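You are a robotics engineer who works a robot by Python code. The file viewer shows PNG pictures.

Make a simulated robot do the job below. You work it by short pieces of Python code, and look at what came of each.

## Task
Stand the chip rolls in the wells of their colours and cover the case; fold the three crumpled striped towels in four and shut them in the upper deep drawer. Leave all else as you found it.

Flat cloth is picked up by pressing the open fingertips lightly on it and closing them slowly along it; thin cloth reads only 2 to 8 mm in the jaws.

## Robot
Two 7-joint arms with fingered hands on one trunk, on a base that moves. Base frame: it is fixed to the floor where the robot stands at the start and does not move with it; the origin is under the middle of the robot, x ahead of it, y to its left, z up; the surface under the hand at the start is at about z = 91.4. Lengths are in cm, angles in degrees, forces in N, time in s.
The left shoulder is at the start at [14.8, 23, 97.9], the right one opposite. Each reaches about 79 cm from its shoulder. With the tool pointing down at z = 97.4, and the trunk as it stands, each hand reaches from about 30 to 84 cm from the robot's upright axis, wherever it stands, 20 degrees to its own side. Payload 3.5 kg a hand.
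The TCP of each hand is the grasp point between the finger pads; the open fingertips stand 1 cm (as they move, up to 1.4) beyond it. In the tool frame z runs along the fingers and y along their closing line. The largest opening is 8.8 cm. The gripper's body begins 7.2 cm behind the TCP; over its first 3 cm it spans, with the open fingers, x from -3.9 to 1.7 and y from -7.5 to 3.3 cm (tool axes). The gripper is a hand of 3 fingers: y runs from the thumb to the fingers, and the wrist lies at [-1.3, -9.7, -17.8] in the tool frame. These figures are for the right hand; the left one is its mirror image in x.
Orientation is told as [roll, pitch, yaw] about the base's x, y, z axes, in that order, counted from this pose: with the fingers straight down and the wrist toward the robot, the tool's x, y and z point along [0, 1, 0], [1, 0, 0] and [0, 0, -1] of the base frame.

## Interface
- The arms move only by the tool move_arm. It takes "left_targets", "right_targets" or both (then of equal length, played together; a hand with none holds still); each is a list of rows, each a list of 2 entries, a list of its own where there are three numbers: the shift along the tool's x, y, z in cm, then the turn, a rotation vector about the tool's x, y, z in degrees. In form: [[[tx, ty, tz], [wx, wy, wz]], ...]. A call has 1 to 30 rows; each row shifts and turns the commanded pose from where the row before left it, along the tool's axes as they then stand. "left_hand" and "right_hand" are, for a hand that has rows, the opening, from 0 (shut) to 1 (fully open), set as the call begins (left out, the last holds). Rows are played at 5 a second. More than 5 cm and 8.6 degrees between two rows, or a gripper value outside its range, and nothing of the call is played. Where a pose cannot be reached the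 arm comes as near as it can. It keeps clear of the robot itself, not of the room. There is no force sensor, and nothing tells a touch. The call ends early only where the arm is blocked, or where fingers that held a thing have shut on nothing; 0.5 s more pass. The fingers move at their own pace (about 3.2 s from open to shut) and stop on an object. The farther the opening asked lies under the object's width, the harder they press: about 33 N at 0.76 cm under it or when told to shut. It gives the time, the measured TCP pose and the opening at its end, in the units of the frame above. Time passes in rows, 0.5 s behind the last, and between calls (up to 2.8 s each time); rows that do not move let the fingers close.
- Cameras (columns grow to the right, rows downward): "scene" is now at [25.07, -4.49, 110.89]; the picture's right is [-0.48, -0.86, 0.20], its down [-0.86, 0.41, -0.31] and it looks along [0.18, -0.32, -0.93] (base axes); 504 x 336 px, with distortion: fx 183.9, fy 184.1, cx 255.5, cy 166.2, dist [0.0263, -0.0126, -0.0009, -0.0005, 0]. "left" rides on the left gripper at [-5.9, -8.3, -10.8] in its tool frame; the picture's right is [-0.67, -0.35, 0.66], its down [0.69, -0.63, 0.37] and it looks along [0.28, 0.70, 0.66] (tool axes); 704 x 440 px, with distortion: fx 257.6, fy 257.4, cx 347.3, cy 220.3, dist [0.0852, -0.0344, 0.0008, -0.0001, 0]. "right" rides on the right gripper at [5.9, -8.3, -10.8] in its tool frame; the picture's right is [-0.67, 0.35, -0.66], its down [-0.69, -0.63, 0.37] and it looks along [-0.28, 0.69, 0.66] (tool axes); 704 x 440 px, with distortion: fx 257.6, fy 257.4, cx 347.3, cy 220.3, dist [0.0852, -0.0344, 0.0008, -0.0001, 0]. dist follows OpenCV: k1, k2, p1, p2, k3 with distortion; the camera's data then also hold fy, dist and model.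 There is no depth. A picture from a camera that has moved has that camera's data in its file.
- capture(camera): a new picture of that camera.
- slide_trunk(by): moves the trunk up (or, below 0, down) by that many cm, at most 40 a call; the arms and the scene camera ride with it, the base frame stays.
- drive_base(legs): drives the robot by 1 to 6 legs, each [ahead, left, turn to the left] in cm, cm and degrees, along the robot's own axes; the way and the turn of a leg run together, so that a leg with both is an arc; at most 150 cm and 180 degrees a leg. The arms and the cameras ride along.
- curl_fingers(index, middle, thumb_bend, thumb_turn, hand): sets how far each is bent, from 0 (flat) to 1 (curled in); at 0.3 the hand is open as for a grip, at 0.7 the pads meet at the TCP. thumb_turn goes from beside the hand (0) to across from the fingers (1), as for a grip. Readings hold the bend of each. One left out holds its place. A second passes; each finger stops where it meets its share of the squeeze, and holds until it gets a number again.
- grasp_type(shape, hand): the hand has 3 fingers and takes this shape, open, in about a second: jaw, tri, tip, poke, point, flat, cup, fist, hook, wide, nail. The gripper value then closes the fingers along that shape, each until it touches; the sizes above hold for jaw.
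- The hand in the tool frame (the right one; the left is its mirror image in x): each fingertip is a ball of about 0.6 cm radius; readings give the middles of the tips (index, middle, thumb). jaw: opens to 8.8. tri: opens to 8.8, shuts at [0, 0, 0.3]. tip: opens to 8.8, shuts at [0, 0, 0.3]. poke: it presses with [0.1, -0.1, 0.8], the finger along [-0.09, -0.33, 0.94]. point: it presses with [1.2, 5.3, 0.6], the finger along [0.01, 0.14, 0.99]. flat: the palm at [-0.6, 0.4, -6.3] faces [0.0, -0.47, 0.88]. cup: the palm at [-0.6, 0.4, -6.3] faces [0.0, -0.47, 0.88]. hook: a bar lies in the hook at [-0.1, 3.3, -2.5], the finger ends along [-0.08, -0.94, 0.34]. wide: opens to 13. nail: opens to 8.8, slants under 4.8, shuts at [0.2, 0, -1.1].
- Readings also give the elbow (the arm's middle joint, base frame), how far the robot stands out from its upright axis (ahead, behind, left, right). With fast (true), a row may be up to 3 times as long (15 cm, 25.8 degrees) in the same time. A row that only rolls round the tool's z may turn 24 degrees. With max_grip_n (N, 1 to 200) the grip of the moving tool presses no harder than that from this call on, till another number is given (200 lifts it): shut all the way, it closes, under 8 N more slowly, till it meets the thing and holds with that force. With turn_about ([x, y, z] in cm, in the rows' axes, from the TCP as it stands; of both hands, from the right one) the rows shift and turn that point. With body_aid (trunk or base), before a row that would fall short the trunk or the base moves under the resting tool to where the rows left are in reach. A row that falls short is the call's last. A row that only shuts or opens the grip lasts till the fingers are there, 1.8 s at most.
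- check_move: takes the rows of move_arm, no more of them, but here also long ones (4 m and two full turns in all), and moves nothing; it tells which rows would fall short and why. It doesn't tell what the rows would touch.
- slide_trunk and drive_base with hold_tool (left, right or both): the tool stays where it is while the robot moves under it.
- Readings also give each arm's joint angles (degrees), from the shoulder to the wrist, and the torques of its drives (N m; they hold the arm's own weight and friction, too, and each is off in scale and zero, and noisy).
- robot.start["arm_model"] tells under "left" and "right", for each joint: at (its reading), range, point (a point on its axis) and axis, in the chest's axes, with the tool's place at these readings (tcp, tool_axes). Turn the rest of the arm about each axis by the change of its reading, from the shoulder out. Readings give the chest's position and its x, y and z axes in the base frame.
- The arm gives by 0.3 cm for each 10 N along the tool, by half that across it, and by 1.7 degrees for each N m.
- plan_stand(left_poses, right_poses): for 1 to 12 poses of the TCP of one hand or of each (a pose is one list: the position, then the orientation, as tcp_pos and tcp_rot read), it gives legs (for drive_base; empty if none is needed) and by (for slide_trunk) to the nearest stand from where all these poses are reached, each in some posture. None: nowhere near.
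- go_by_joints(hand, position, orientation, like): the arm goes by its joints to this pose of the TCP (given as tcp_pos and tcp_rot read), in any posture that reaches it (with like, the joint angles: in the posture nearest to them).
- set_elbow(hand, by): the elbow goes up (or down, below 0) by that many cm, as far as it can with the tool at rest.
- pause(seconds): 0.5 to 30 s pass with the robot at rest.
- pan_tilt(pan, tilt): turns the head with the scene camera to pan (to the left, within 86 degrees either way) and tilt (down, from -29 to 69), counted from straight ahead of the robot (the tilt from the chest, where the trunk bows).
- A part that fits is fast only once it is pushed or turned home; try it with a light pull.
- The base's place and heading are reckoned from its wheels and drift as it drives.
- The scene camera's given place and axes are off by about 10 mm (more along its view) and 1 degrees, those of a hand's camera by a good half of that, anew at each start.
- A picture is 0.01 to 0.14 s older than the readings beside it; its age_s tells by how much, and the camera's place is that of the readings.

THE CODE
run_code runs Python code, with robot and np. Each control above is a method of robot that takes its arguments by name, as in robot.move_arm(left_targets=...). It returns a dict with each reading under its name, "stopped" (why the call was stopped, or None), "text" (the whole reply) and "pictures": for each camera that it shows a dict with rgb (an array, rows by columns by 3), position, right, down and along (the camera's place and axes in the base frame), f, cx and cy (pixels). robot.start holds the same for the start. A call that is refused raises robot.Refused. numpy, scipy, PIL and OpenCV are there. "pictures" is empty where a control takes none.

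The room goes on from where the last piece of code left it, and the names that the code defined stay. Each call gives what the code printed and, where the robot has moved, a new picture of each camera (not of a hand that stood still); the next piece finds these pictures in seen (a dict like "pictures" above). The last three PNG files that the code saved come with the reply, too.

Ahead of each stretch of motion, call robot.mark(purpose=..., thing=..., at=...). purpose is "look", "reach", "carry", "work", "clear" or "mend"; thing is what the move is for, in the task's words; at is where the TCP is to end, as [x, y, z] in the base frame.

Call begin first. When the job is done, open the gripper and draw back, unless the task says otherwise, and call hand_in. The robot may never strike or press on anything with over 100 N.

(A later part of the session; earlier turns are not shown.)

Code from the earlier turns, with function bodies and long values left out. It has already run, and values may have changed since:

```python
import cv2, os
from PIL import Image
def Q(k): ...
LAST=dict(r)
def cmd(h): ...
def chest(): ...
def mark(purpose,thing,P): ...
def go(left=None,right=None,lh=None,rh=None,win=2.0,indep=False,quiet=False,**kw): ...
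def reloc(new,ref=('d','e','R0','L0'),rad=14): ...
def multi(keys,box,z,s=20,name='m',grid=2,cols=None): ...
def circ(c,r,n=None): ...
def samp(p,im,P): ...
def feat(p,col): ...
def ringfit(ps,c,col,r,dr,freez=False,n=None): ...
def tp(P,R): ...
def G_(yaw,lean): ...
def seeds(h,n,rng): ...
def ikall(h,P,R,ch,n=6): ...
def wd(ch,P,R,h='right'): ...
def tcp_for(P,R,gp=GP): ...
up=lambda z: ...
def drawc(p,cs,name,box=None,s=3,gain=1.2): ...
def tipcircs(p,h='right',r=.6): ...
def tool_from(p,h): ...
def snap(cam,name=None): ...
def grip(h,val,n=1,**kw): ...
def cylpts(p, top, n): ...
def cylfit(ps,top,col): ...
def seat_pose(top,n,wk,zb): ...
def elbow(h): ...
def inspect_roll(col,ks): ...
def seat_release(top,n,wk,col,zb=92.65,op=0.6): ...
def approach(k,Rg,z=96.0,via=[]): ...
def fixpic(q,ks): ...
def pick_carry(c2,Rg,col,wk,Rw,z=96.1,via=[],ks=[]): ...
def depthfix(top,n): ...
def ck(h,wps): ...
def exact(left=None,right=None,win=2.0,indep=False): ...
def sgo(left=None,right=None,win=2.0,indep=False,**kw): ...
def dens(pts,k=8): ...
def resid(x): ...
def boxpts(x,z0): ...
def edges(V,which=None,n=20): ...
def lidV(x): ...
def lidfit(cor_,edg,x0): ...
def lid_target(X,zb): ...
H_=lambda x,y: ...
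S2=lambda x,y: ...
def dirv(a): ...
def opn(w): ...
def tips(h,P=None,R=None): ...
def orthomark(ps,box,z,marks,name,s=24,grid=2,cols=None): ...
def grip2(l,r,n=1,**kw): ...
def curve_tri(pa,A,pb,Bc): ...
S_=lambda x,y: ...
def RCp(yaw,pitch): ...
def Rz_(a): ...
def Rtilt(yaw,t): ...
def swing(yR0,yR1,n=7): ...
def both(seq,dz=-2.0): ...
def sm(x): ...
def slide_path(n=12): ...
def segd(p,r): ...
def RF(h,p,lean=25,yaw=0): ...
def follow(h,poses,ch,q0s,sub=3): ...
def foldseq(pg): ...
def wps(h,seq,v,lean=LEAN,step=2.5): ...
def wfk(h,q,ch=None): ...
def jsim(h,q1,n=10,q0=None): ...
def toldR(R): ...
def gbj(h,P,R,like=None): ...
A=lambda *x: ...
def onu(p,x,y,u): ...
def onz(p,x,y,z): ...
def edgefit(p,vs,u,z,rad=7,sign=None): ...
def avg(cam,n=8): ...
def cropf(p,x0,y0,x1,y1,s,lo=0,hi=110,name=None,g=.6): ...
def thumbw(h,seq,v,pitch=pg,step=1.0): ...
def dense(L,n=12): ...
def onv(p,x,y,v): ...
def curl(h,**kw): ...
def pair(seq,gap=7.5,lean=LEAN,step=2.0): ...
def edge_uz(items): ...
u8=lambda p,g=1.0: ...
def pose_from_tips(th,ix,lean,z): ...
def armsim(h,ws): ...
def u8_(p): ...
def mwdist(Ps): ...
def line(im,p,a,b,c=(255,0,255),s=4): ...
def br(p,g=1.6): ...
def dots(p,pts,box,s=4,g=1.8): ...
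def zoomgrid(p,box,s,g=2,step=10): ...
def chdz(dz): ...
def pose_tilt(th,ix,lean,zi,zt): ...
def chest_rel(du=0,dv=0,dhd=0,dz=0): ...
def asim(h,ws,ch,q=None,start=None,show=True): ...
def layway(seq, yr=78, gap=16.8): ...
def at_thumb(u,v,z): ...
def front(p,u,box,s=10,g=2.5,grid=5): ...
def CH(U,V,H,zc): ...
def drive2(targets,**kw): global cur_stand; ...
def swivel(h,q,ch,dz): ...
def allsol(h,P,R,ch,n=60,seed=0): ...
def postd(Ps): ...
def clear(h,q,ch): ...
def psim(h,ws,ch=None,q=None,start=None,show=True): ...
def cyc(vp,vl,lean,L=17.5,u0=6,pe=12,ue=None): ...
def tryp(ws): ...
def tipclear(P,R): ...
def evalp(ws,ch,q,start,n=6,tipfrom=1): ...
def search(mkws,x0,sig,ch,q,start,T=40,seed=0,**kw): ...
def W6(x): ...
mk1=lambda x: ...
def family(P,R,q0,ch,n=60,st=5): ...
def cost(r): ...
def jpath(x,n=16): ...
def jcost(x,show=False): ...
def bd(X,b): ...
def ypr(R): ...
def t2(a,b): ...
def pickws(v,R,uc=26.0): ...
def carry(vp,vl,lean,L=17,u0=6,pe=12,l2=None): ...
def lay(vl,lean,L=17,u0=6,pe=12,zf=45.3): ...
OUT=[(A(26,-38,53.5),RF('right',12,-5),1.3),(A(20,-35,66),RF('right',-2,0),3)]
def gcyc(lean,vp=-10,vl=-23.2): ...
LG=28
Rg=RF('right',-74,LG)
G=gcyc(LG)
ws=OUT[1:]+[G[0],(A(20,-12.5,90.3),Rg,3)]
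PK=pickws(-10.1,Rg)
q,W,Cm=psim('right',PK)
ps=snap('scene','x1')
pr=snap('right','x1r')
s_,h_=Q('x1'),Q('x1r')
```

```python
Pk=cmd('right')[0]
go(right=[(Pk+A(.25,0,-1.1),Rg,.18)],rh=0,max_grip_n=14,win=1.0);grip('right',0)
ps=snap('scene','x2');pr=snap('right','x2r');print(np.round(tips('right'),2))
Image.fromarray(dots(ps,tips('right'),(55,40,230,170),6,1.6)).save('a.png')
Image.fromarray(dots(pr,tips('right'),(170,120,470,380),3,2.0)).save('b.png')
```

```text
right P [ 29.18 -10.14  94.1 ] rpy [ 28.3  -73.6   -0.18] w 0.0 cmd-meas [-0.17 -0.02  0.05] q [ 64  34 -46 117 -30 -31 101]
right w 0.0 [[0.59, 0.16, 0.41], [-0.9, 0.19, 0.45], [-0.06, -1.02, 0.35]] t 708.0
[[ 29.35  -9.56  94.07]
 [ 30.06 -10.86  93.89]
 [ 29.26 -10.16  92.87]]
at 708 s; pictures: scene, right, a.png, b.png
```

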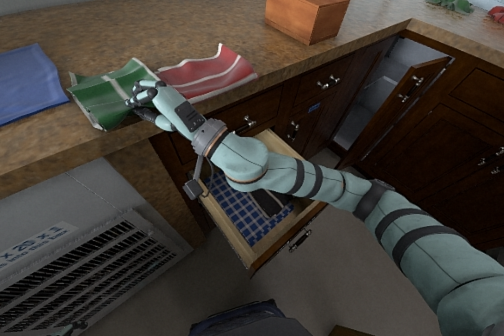

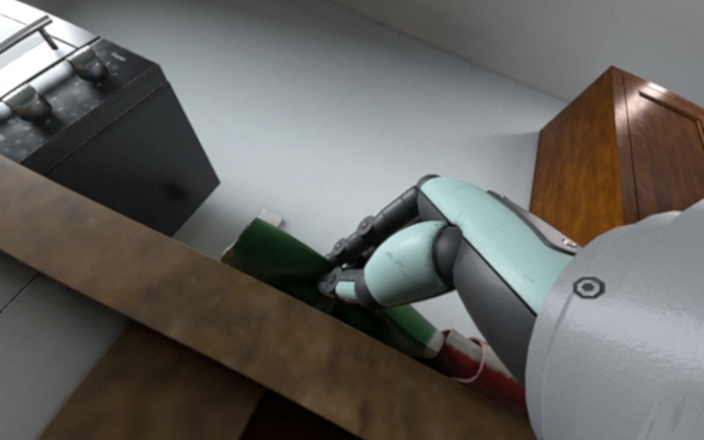

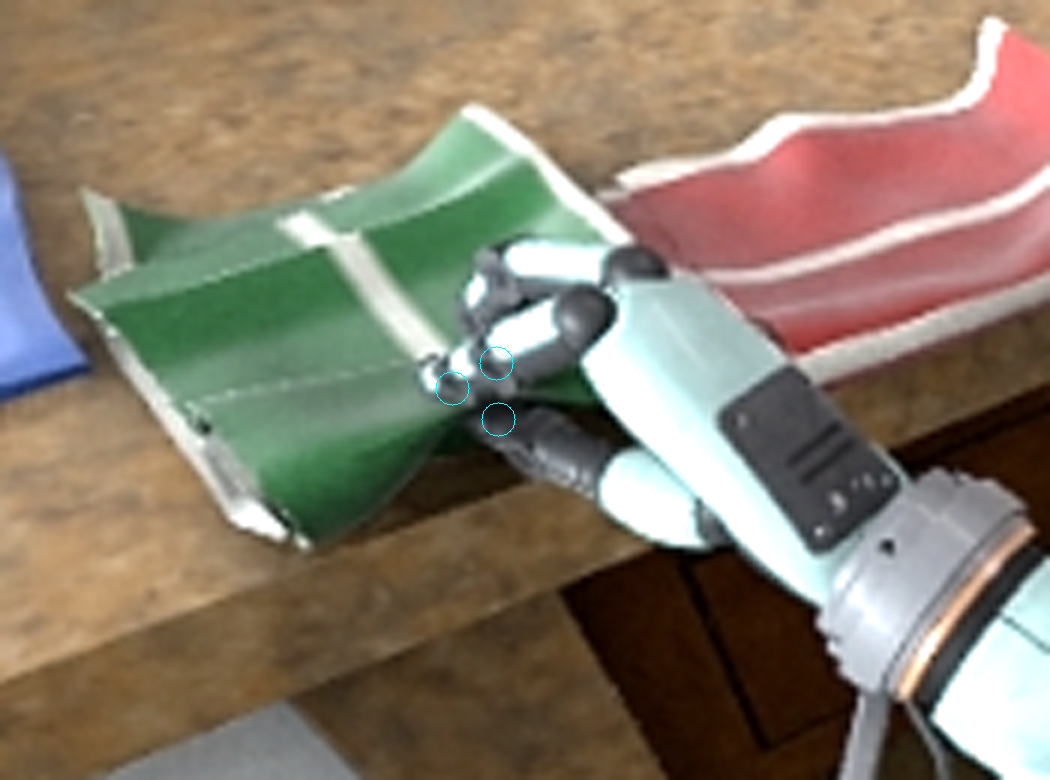

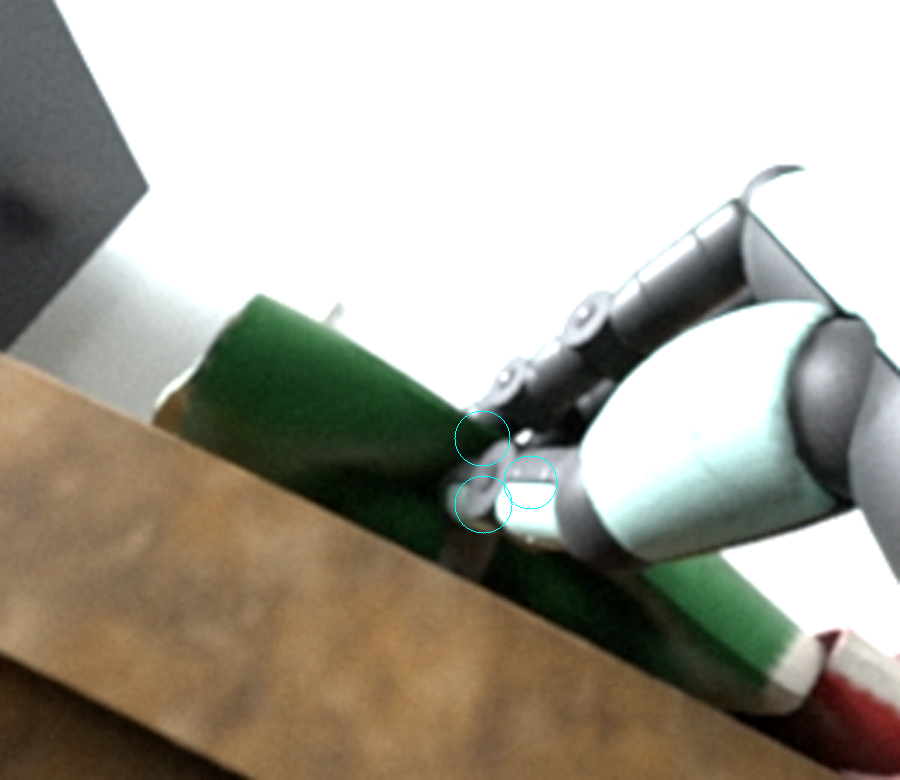

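```python
Pk=cmd('right')[0]
mark('work','green striped towel',A(24.8,-10.1,92.8))
go(right=[(A(27,-10.1,94),Rg,.7),(A(24.8,-10.1,92.8),Rg,.7)],win=1.0)
ps=snap('scene','x3');pr=snap('right','x3r');print(np.round(tips('right'),2))
Image.fromarray(dots(ps,tips('right'),(55,40,230,170),6,1.6)).save('a.png')
Image.fromarray(dots(pr,tips('right'),(170,120,470,380),3,2.0)).save('b.png')
```

```text
right P [ 24.98 -10.06  92.79] rpy [ 28.2  -73.6   -0.18] w 0.0 cmd-meas [-0.18 -0.04  0.01] q [ 57  36 -46 126 -30 -34  99]
[[ 25.14  -9.48  92.76]
 [ 25.85 -10.77  92.58]
 [ 25.05 -10.08  91.56]]
at 710 s; pictures: scene, right, a.png, b.png
```

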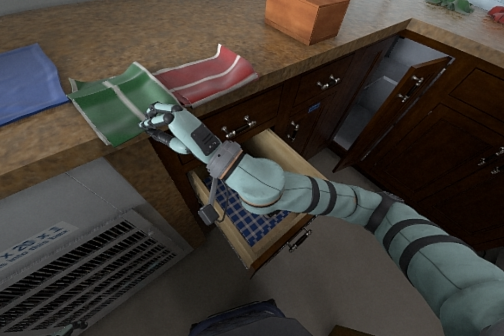

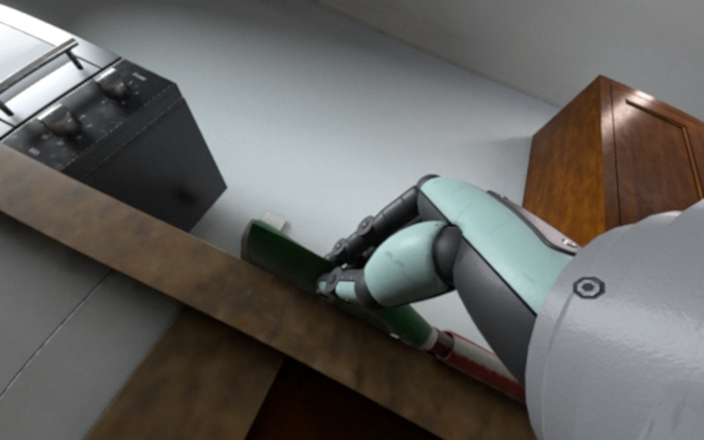

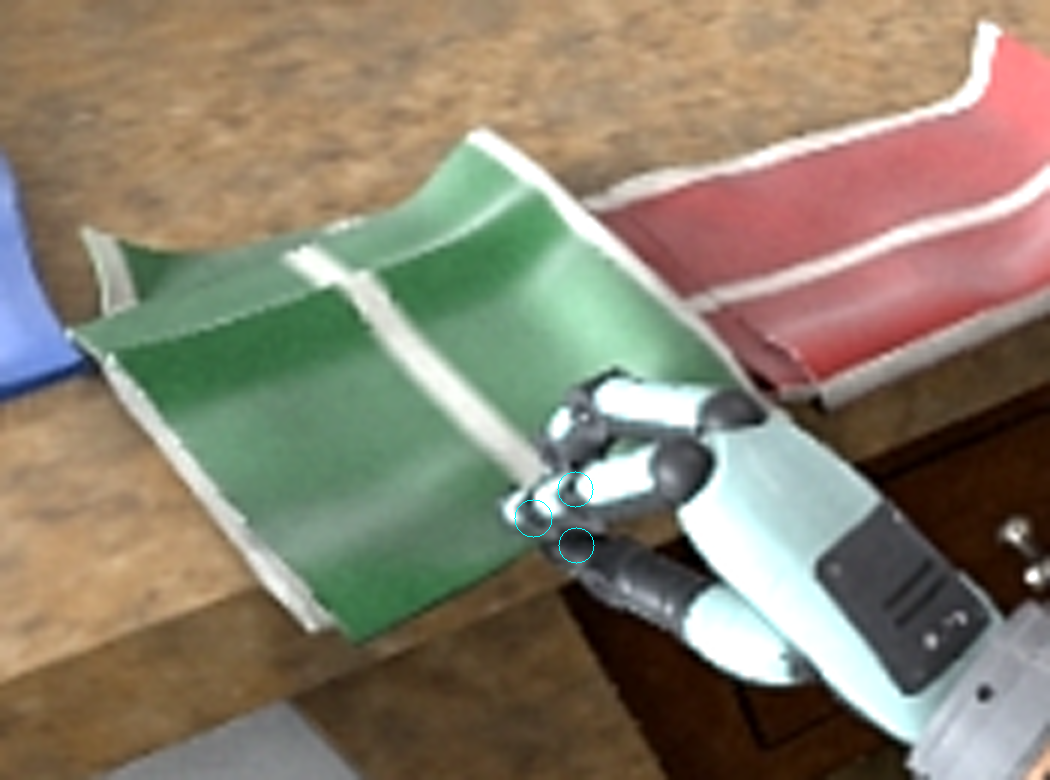

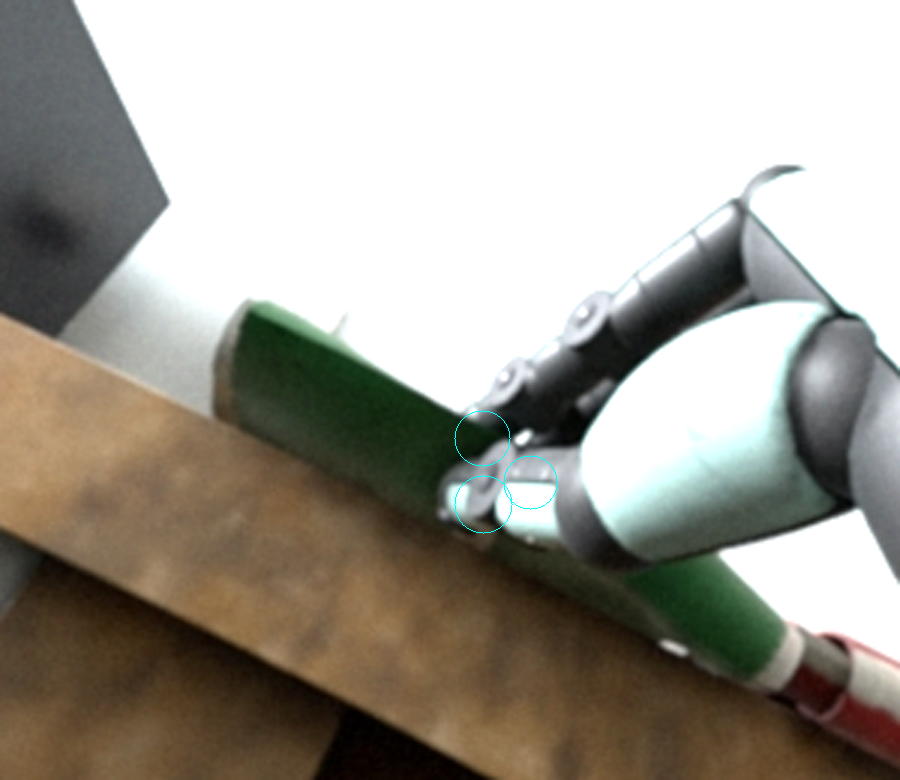

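```python
mark('reach','green striped towel',A(27.05,-10.1,92.2))
go(right=[(A(24.8,-10.1,92.0),Rg,.16)],rh=opn(3.6),win=1.0,quiet=True)
go(right=[(A(27.05,-10.1,92.1),Rg,.6)],win=1.0)
ps=snap('scene','x4');pr=snap('right','x4r');print(np.round(tips('right'),2))
Image.fromarray(dots(ps,tips('right'),(55,40,230,170),6,1.6)).save('a.png')
Image.fromarray(dots(pr,tips('right'),(170,120,470,380),3,2.0)).save('b.png')
```

```text
right P [ 27.22 -10.06  92.13] rpy [ 28.3  -73.7   -0.18] w 3.63 cmd-meas [-0.17 -0.04 -0.03] q [ 58  34 -46 120 -34 -30 101]
[[ 28.04  -9.63  94.37]
 [ 28.62 -10.9   94.02]
 [ 26.78  -9.99  89.44]]
at 713 s; pictures: scene, right, a.png, b.png
```

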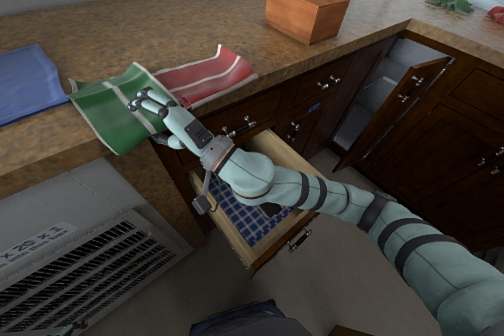

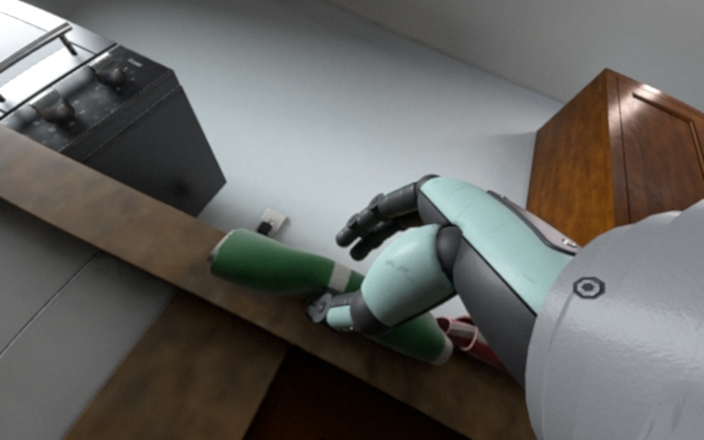

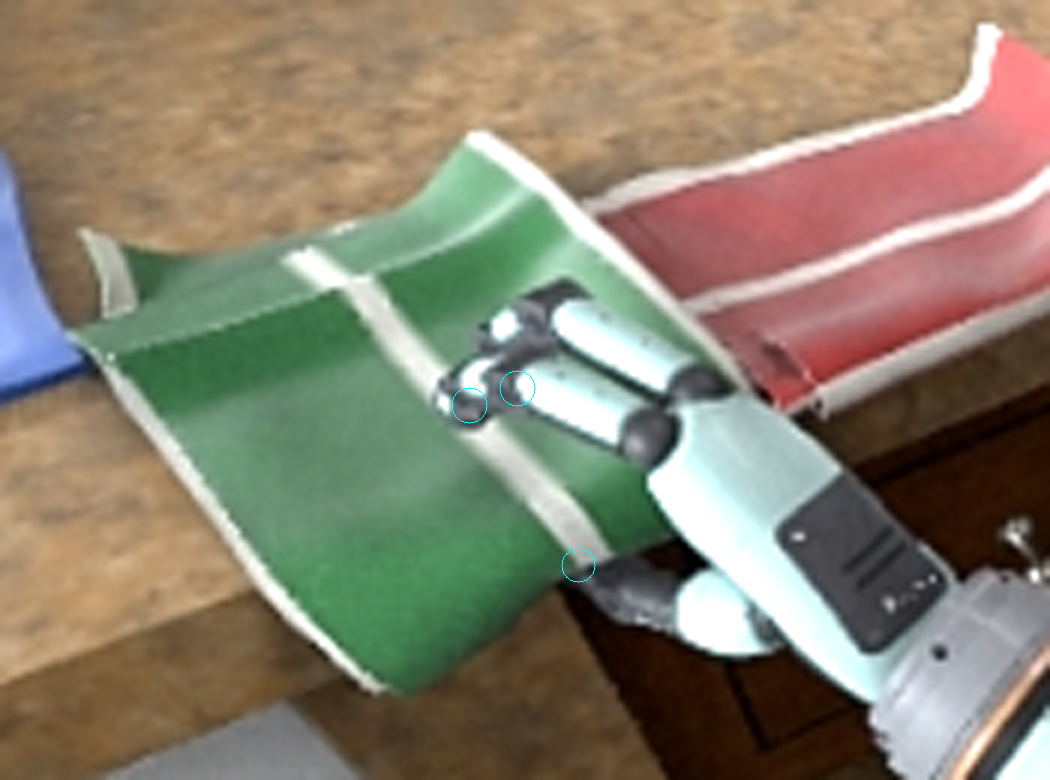

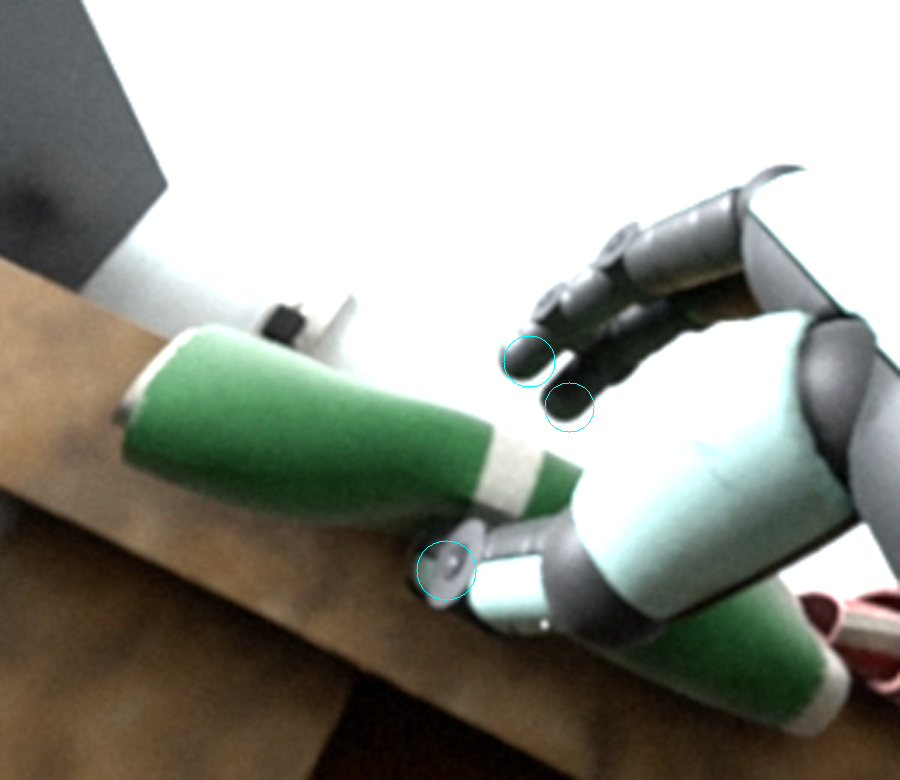

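```python
go(right=[(A(27.15,-10.1,92.55),Rg,.1)],rh=0,max_grip_n=14,win=1.0);grip('right',0)
ps=snap('scene','x5');pr=snap('right','x5r');print(np.round(tips('right'),2))
Image.fromarray(dots(ps,tips('right'),(55,40,230,170),6,1.6)).save('a.png')
Image.fromarray(dots(pr,tips('right'),(170,120,470,380),3,2.0)).save('b.png')
```

```text
right P [ 27.15 -10.1   92.45] rpy [ 28.3  -73.5   -0.18] w 0.0 cmd-meas [0.  0.  0.1] q [ 59  35 -46 121 -32 -31 101]
right w 0.0 [[0.87, 0.05, 0.34], [-0.78, 0.32, 0.43], [-0.04, -1.28, 0.48]] t 717.2
[[ 27.09  -9.31  92.37]
 [ 27.99 -10.72  92.38]
 [ 27.24 -10.04  90.93]]
at 717 s; pictures: scene, right, a.png, b.png
```

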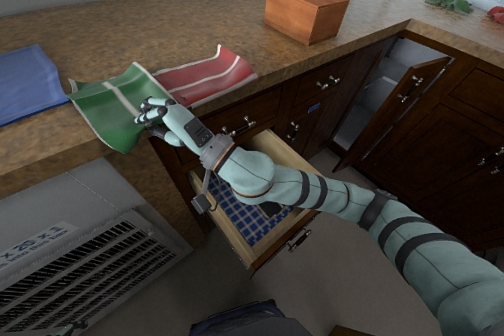

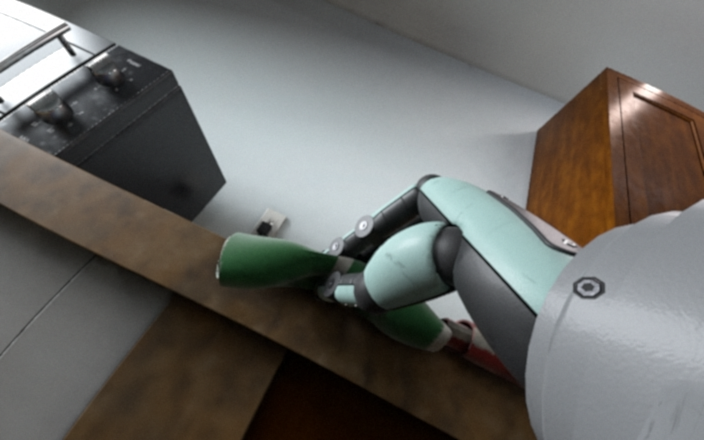

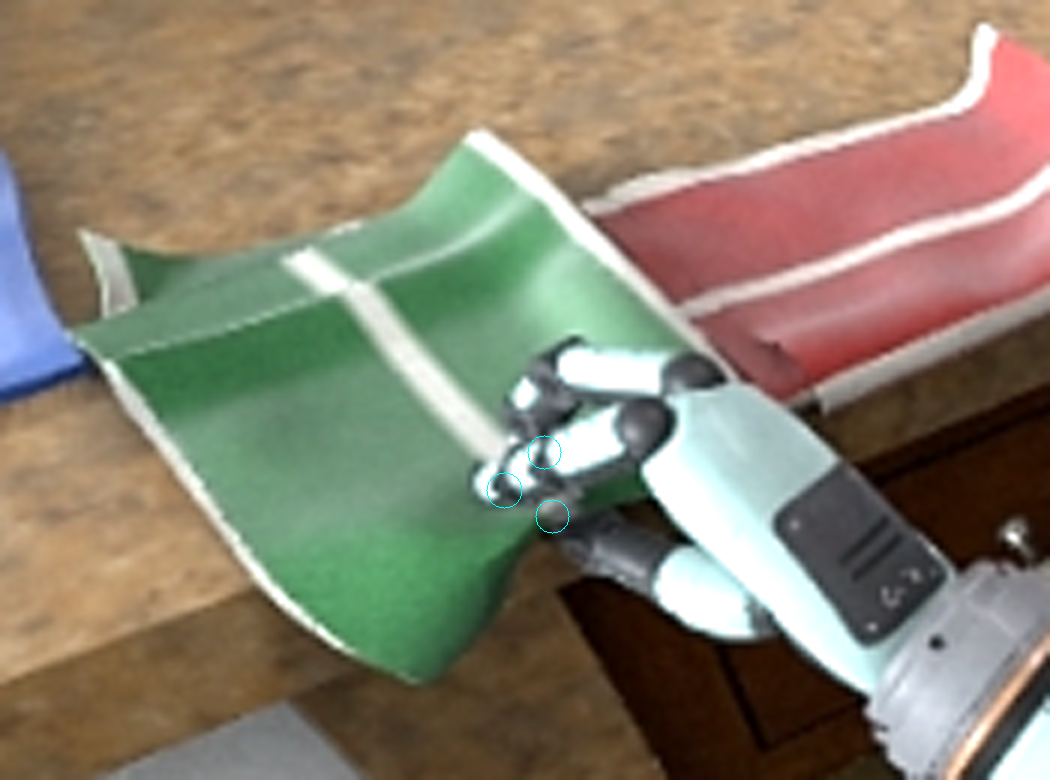

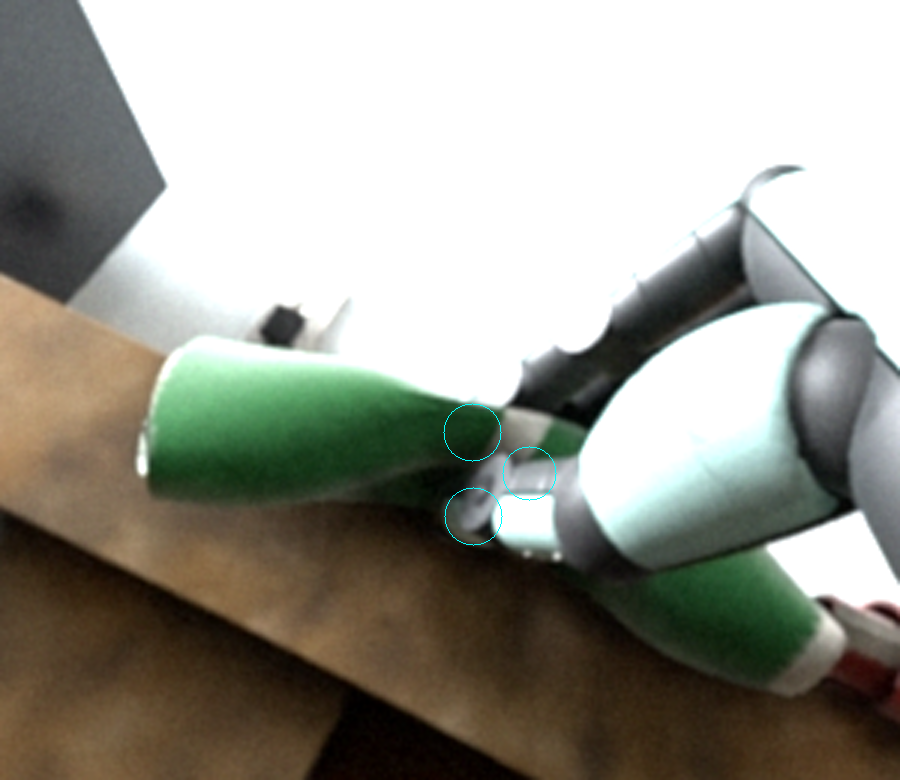

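```python
mark('carry','green striped towel',A(25.5,-23,48))
ws=[(A(26.8,-9.8,95),RF('right',-70,LG),.8),(A(25.5,-9.2,100),RF('right',-56,LG),1.0),(A(23.5,-9,104.5),RF('right',-44,LG),.9)]
q,W,Cm=psim('right',ws)
sgo(right=ws,win=1.5)
print(np.round(elbow('right'),1),LAST['right_fingertips'])
ps=snap('scene','x6');pr=snap('right','x6r')
Image.fromarray(zoomgrid(ps,(55,0,275,150),5,1.6,20)).save('a.png')
Image.fromarray(cv2.resize(br(pr,1.8)['rgb'],None,fx=1.6,fy=1.6,interpolation=cv2.INTER_CUBIC)).save('b.png')
```

```text
[26.8 -9.8 95. ] [ 66  38 -47 124 -18 -39  99] el [ -7. -41.  82.] 0.02 [(5.0, 'back', 'slab'), (7.9, 'up', 'front')]
[ 25.5  -9.2 100. ] [ 83  45 -48 130  21 -59 100] el [ -4. -43.  91.] 0.0 [(7.2, 'back', 'slab'), (9.9, 'collar', 'slab')]
[ 23.5  -9.  104.5] [ 98  51 -46 130  51 -70 103] el [ -3. -44.  99.] 0.03 [(12.4, 'back', 'slab'), (12.8, 'up', 'post')]
right P [ 23.82  -9.01 104.55] rpy [ 28.   -44.     0.12] w 0.0 cmd-meas [-0.32  0.01 -0.05] q [ 98  50 -45 130  52 -71 103]
[ -2.2 -43.9  98.6] [[0.72, 0.04, 0.35], [-0.78, 0.32, 0.43], [-0.12, -1.12, 0.37]]
at 721 s; pictures: scene, right, a.png, b.png
```

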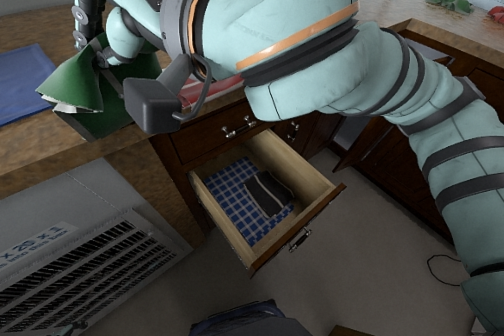

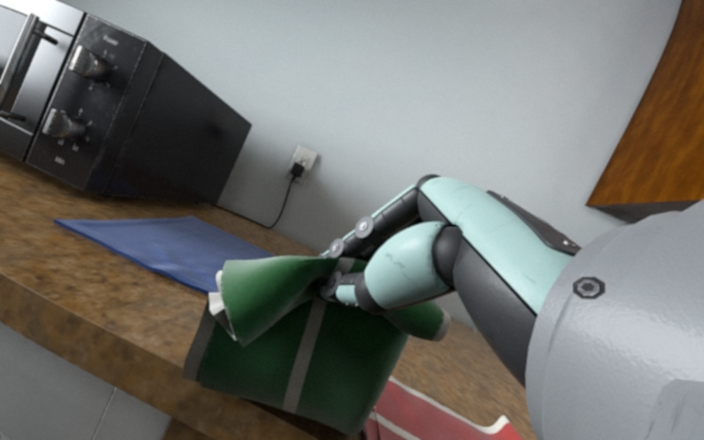

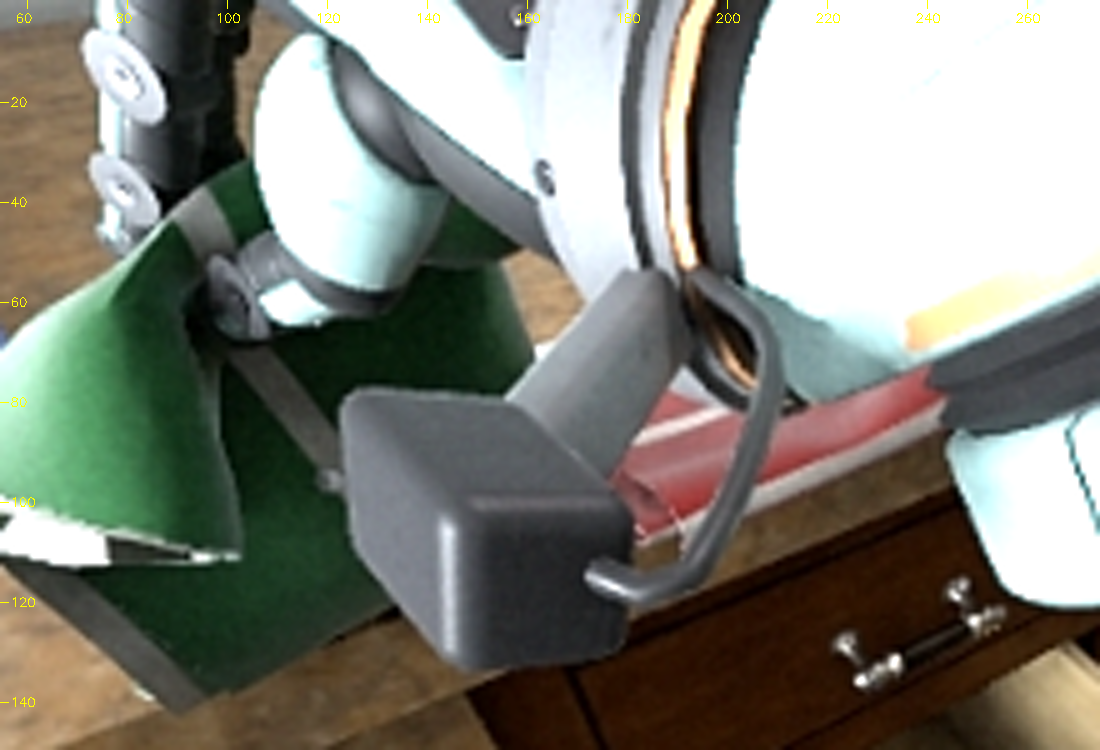

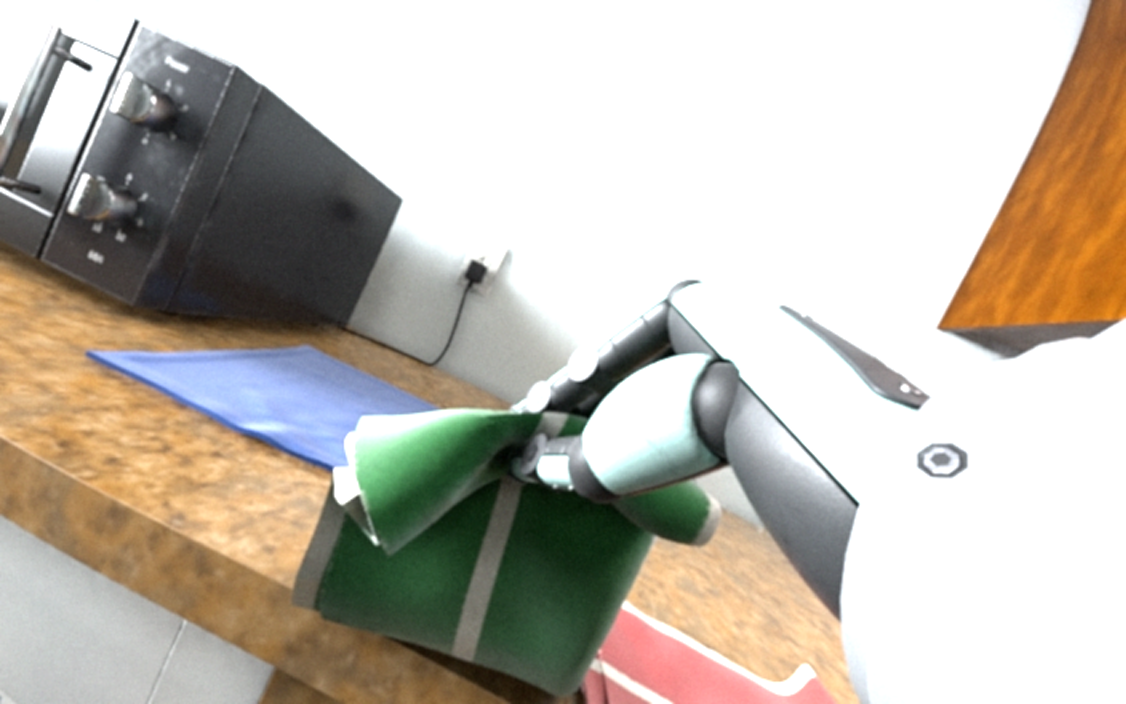

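```python
vl=-23.3
ws=[(A(20.5,-10.5,109),RF('right',-35,LG),.9),(A(16,-16,107),RF('right',-27,LG),1.2),(A(13.5,-21.5,98),RF('right',-18,LG),1.6),(A(12,vl,84),RF('right',-6,LG),1.8),(A(10.5,vl,71),RF('right',4,LG),1.8)]
q,W,Cm=psim('right',ws)
LY=[(A(8.6,vl,66),RF('right',12,LG),1.3),(A(10.5,vl,62.5),RF('right',15,LG),1.0),(A(18.5,vl,54.8),RF('right',16,LG),1.1),(A(25.5,vl,47.9),RF('right',16,LG),1.0)]
psim('right',LY,q=q,start=ws[-1][:2])
if W<.1 and Cm>2:
    sgo(right=ws,win=2.5)
    print(np.round(elbow('right'),1),LAST['right_fingertips']);psim('right',LY)
    ps=snap('scene','x7');pr=snap('right','x7r')
    Image.fromarray(zoomgrid(ps,(170,110,350,290),5,1.8,10)).save('a.png')
    Image.fromarray(cv2.resize(br(pr,1.8)['rgb'],None,fx=1.6,fy=1.6,interpolation=cv2.INTER_CUBIC)).save('b.png')
```

```text
[ 20.5 -10.5 109. ] [108  58 -42 128  76 -74 103] el [ -5. -45. 105.] 0.03 [(13.1, 'up', 'post'), (17.5, 'back', 'slab')]
[ 16. -16. 107.] [103  73 -36 133  93 -69  95] el [-12. -49. 105.] 0.03 [(13.2, 'up', 'post'), (22.6, 'back', 'slab')]
[ 13.5 -21.5  98. ] [ 83  86 -33 138  97 -56  81] el [-20. -51. 102.] 0.0 [(12.2, 'up', 'post'), (17.7, 'back', 'slab')]
[ 12.  -23.3  84. ] [ 66  84 -41 138  85 -51  75] el [-21. -51.  97.] 0.0 [(11.6, 'up', 'post'), (13.6, 'back', 'slab')]
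[ 10.5 -23.3  71. ] [ 55  74 -51 131  73 -51  71] el [-21. -50.  90.] 0.0 [(10.3, 'collar', 'front'), (10.5, 'back', 'frontin')]
[  8.6 -23.3  66. ] [ 54  71 -56 127  76 -53  69] el [-20. -50.  89.] 0.01 [(6.0, 'collar', 'front'), (6.3, 'back', 'frontin')]
[ 10.5 -23.3  62.5] [ 55  64 -59 118  78 -54  65] el [-18. -49.  86.] 0.01 [(4.5, 'collar', 'front'), (4.5, 'collar', 'frontin')]
[ 18.5 -23.3  54.8] [ 60  47 -62  89  83 -50  49] el [-11. -44.  81.] 0.0 [(3.7, 'fore', 'front'), (4.3, 'fore', 'frontin')]
[ 25.5 -23.3  47.9] [ 65  27 -60  52  95 -47  21] el [ -5. -36.  78.] 0.01 [(1.9, 'fore', 'front'), (2.3, 'fore', 'frontin')]
right P [ 10.64 -23.4   71.  ] rpy [27.8   4.    0.02] w 0.0 cmd-meas [-0.14  0.1   0.  ] q [ 56  74 -52 132  73 -51  72]
[-20.4 -50.5  90.7] [[0.83, -0.08, 0.32], [-0.78, 0.32, 0.43], [-0.14, -1.21, 0.35]]
[  8.6 -23.3  66. ] [ 55  71 -57 126  75 -52  69] el [-20. -50.  89.] 0.01 [(6.0, 'collar', 'front'), (6.3, 'back', 'frontin')]
[ 10.5 -23.3  62.5] [ 56  65 -60 118  78 -53  66] el [-18. -49.  87.] 0.01 [(4.5, 'collar', 'front'), (4.5, 'collar', 'frontin')]
[ 18.5 -23.3  54.8] [ 61  47 -63  89  83 -49  49] el [-11. -44.  82.] 0.0 [(3.8, 'fore', 'front'), (4.4, 'fore', 'frontin')]
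[ 25.5 -23.3  47.9] [ 65  27 -61  51  96 -47  21] el [ -5. -36.  78.] 0.01 [(2.0, 'fore', 'front'), (2.4, 'fore', 'frontin')]
at 730 s; pictures: scene, right, a.png, b.png
```

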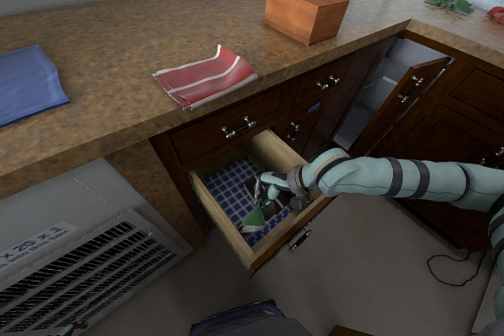

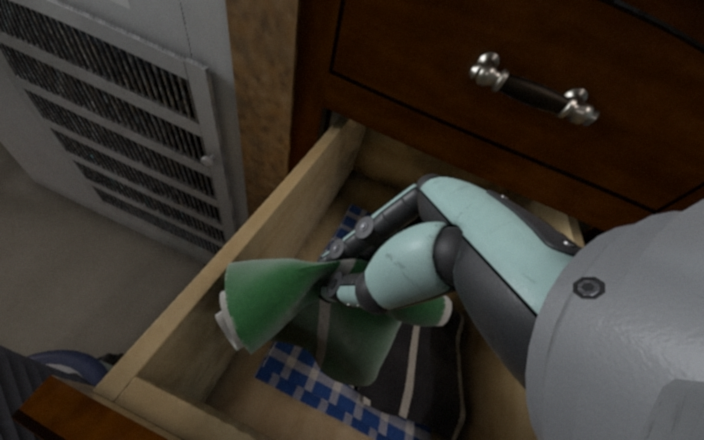

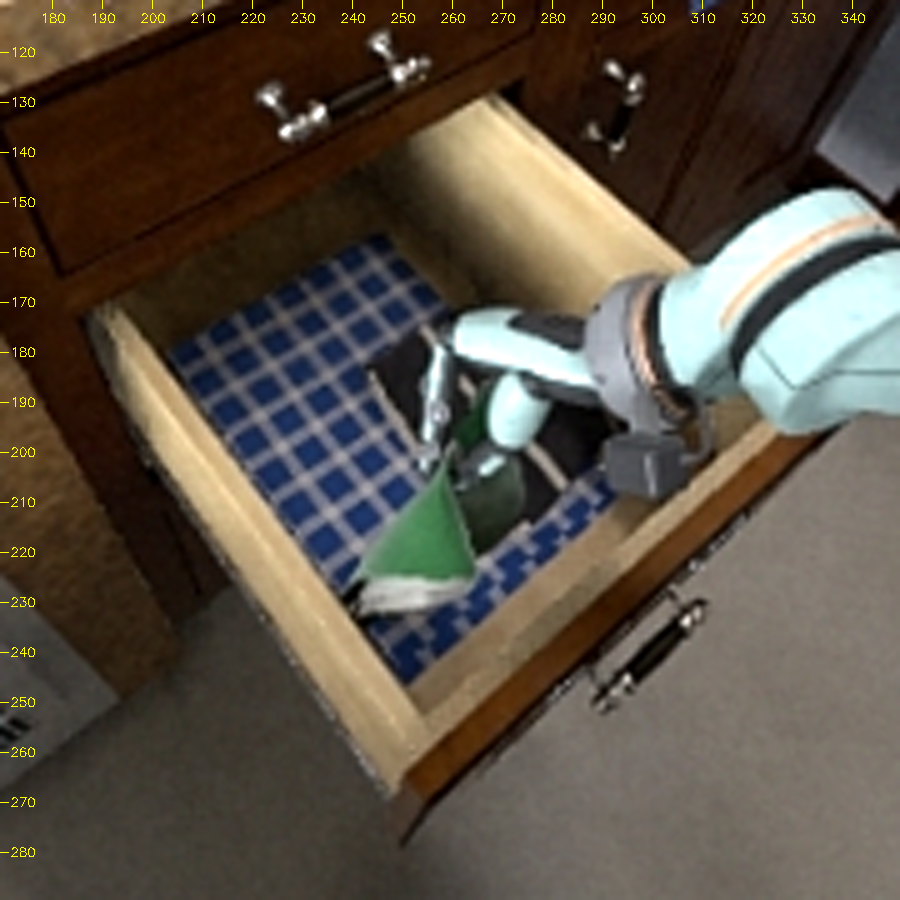

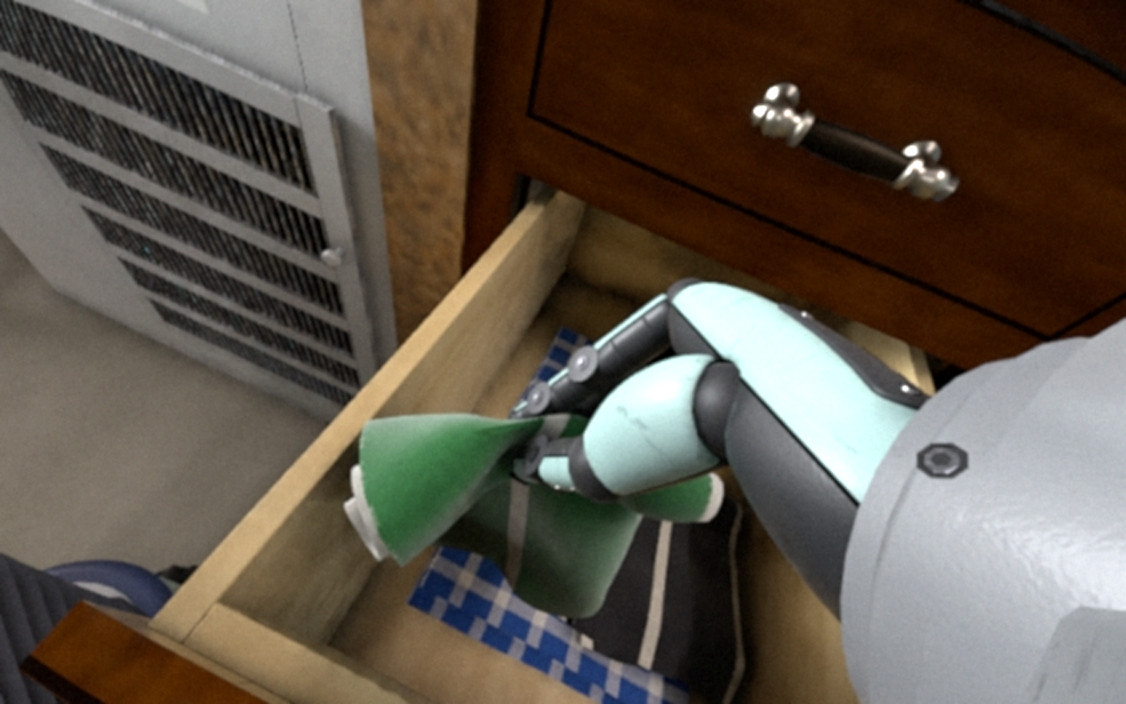

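```python
s_,h_=Q('x7'),Q('x7r')
print('BR',t2((273.5,210),(372,380)),'left ear',t2((263,225),(247,351)))
for u in(10,11.5,13):print(u,onu(h_,320.6,369,u),onu(h_,369,384,u),onu(h_,274,340,u))
vl=-23.0
LY=[(A(7.8,vl,65.3),RF('right',12,LG),1.3),(A(12.2,vl,61.6),RF('right',15,LG+1),1.0),(A(19.3,vl,55),RF('right',17,LG+2),1.1),(A(25.7,vl,48.0),RF('right',17,LG+3),1.0)]
q,W,Cm=psim('right',LY+[(A(27.5,vl,49),RF('right',17,LG+3),1.0)])
```

```text
BR (array([  9.71, -31.01,  55.89]), 0.14) left ear (array([  5.38, -20.96,  69.72]), 0.23)
10 [ 10.   -26.6   48.44] [ 10.   -31.57  53.22] [ 10.   -20.05  50.55]
11.5 [ 11.5 -27.3  40.6] [ 11.5  -33.32  46.42] [ 11.5  -19.33  43.17]
13 [ 13.   -27.99  32.77] [ 13.   -35.08  39.61] [ 13.   -18.62  35.79]
[  7.8 -23.   65.3] [ 53  71 -57 127  73 -52  70] el [-21. -50.  88.] 0.01 [(5.1, 'collar', 'front'), (5.2, 'back', 'frontin')]
[ 12.2 -23.   61.6] [ 57  61 -60 113  79 -52  63] el [-17. -48.  86.] 0.02 [(4.6, 'collar', 'front'), (5.0, 'collar', 'frontin')]
[ 19.3 -23.   55. ] [ 62  46 -63  86  87 -50  47] el [-11. -43.  82.] 0.0 [(4.2, 'fore', 'front'), (4.6, 'fore', 'frontin')]
[ 25.7 -23.   48. ] [ 65  25 -59  48 100 -48  18] el [ -5. -35.  78.] 0.01 [(2.0, 'fore', 'front'), (2.5, 'fore', 'frontin')]
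[ 27.5 -23.   49. ] [ 68  23 -58  43 102 -50  16] el [ -3. -34.  79.] 0.01 [(2.2, 'fore', 'front'), (2.6, 'fore', 'frontin')]
at 730 s; pictures: none, as the robot has not moved
```

```python
LY=[(A(8.0,-21.0,65.3),RF('right',12,LG+1),1.3),(A(12.2,-21.0,61.6),RF('right',15,LG+3),1.0),(A(19.3,-22,55),RF('right',17,LG+4),1.1),(A(25.7,-22.8,48.1),RF('right',17,LG+4),1.0)]
q,W,Cm=psim('right',LY)
if W<.1 and Cm>1.5:
    sgo(right=LY,win=1.5)
    print(np.round(elbow('right'),1),clear('right',LAST['right_joint angles'],chest())[:2],chest()[0])
    ps=snap('scene','x8');pr=snap('right','x8r')
    Image.fromarray(zoomgrid(ps,(180,110,350,280),6,2.0,10)).save('a.png')
    Image.fromarray(cv2.resize(br(pr,2.2)['rgb'],None,fx=1.6,fy=1.6,interpolation=cv2.INTER_CUBIC)).save('b.png')
```

```text
[  8.  -21.   65.3] [ 53  68 -57 128  70 -54  75] el [-20. -49.  87.] 0.01 [(5.1, 'collar', 'front'), (5.4, 'back', 'frontin')]
[ 12.2 -21.   61.6] [ 57  59 -60 114  77 -52  66] el [-16. -47.  85.] 0.02 [(4.4, 'collar', 'front'), (4.7, 'collar', 'frontin')]
[ 19.3 -22.   55. ] [ 61  45 -63  86  87 -49  47] el [-11. -43.  81.] 0.03 [(3.8, 'fore', 'front'), (4.3, 'fore', 'frontin')]
[ 25.7 -22.8  48.1] [ 65  25 -58  48 101 -48  17] el [ -5. -35.  78.] 0.01 [(1.9, 'fore', 'front'), (2.4, 'fore', 'frontin')]
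right P [ 25.82 -22.75  48.08] rpy [32.2  17.1   0.12] w 0.0 cmd-meas [-0.12 -0.05  0.02] q [ 64  26 -58  50 100 -49  19]
[ -4.8 -35.5  78.1] [(1.9, 'fore', 'front'), (2.4, 'fore', 'frontin')] [-17.62   2.66  98.73]
at 737 s; pictures: scene, right, a.png, b.png
```

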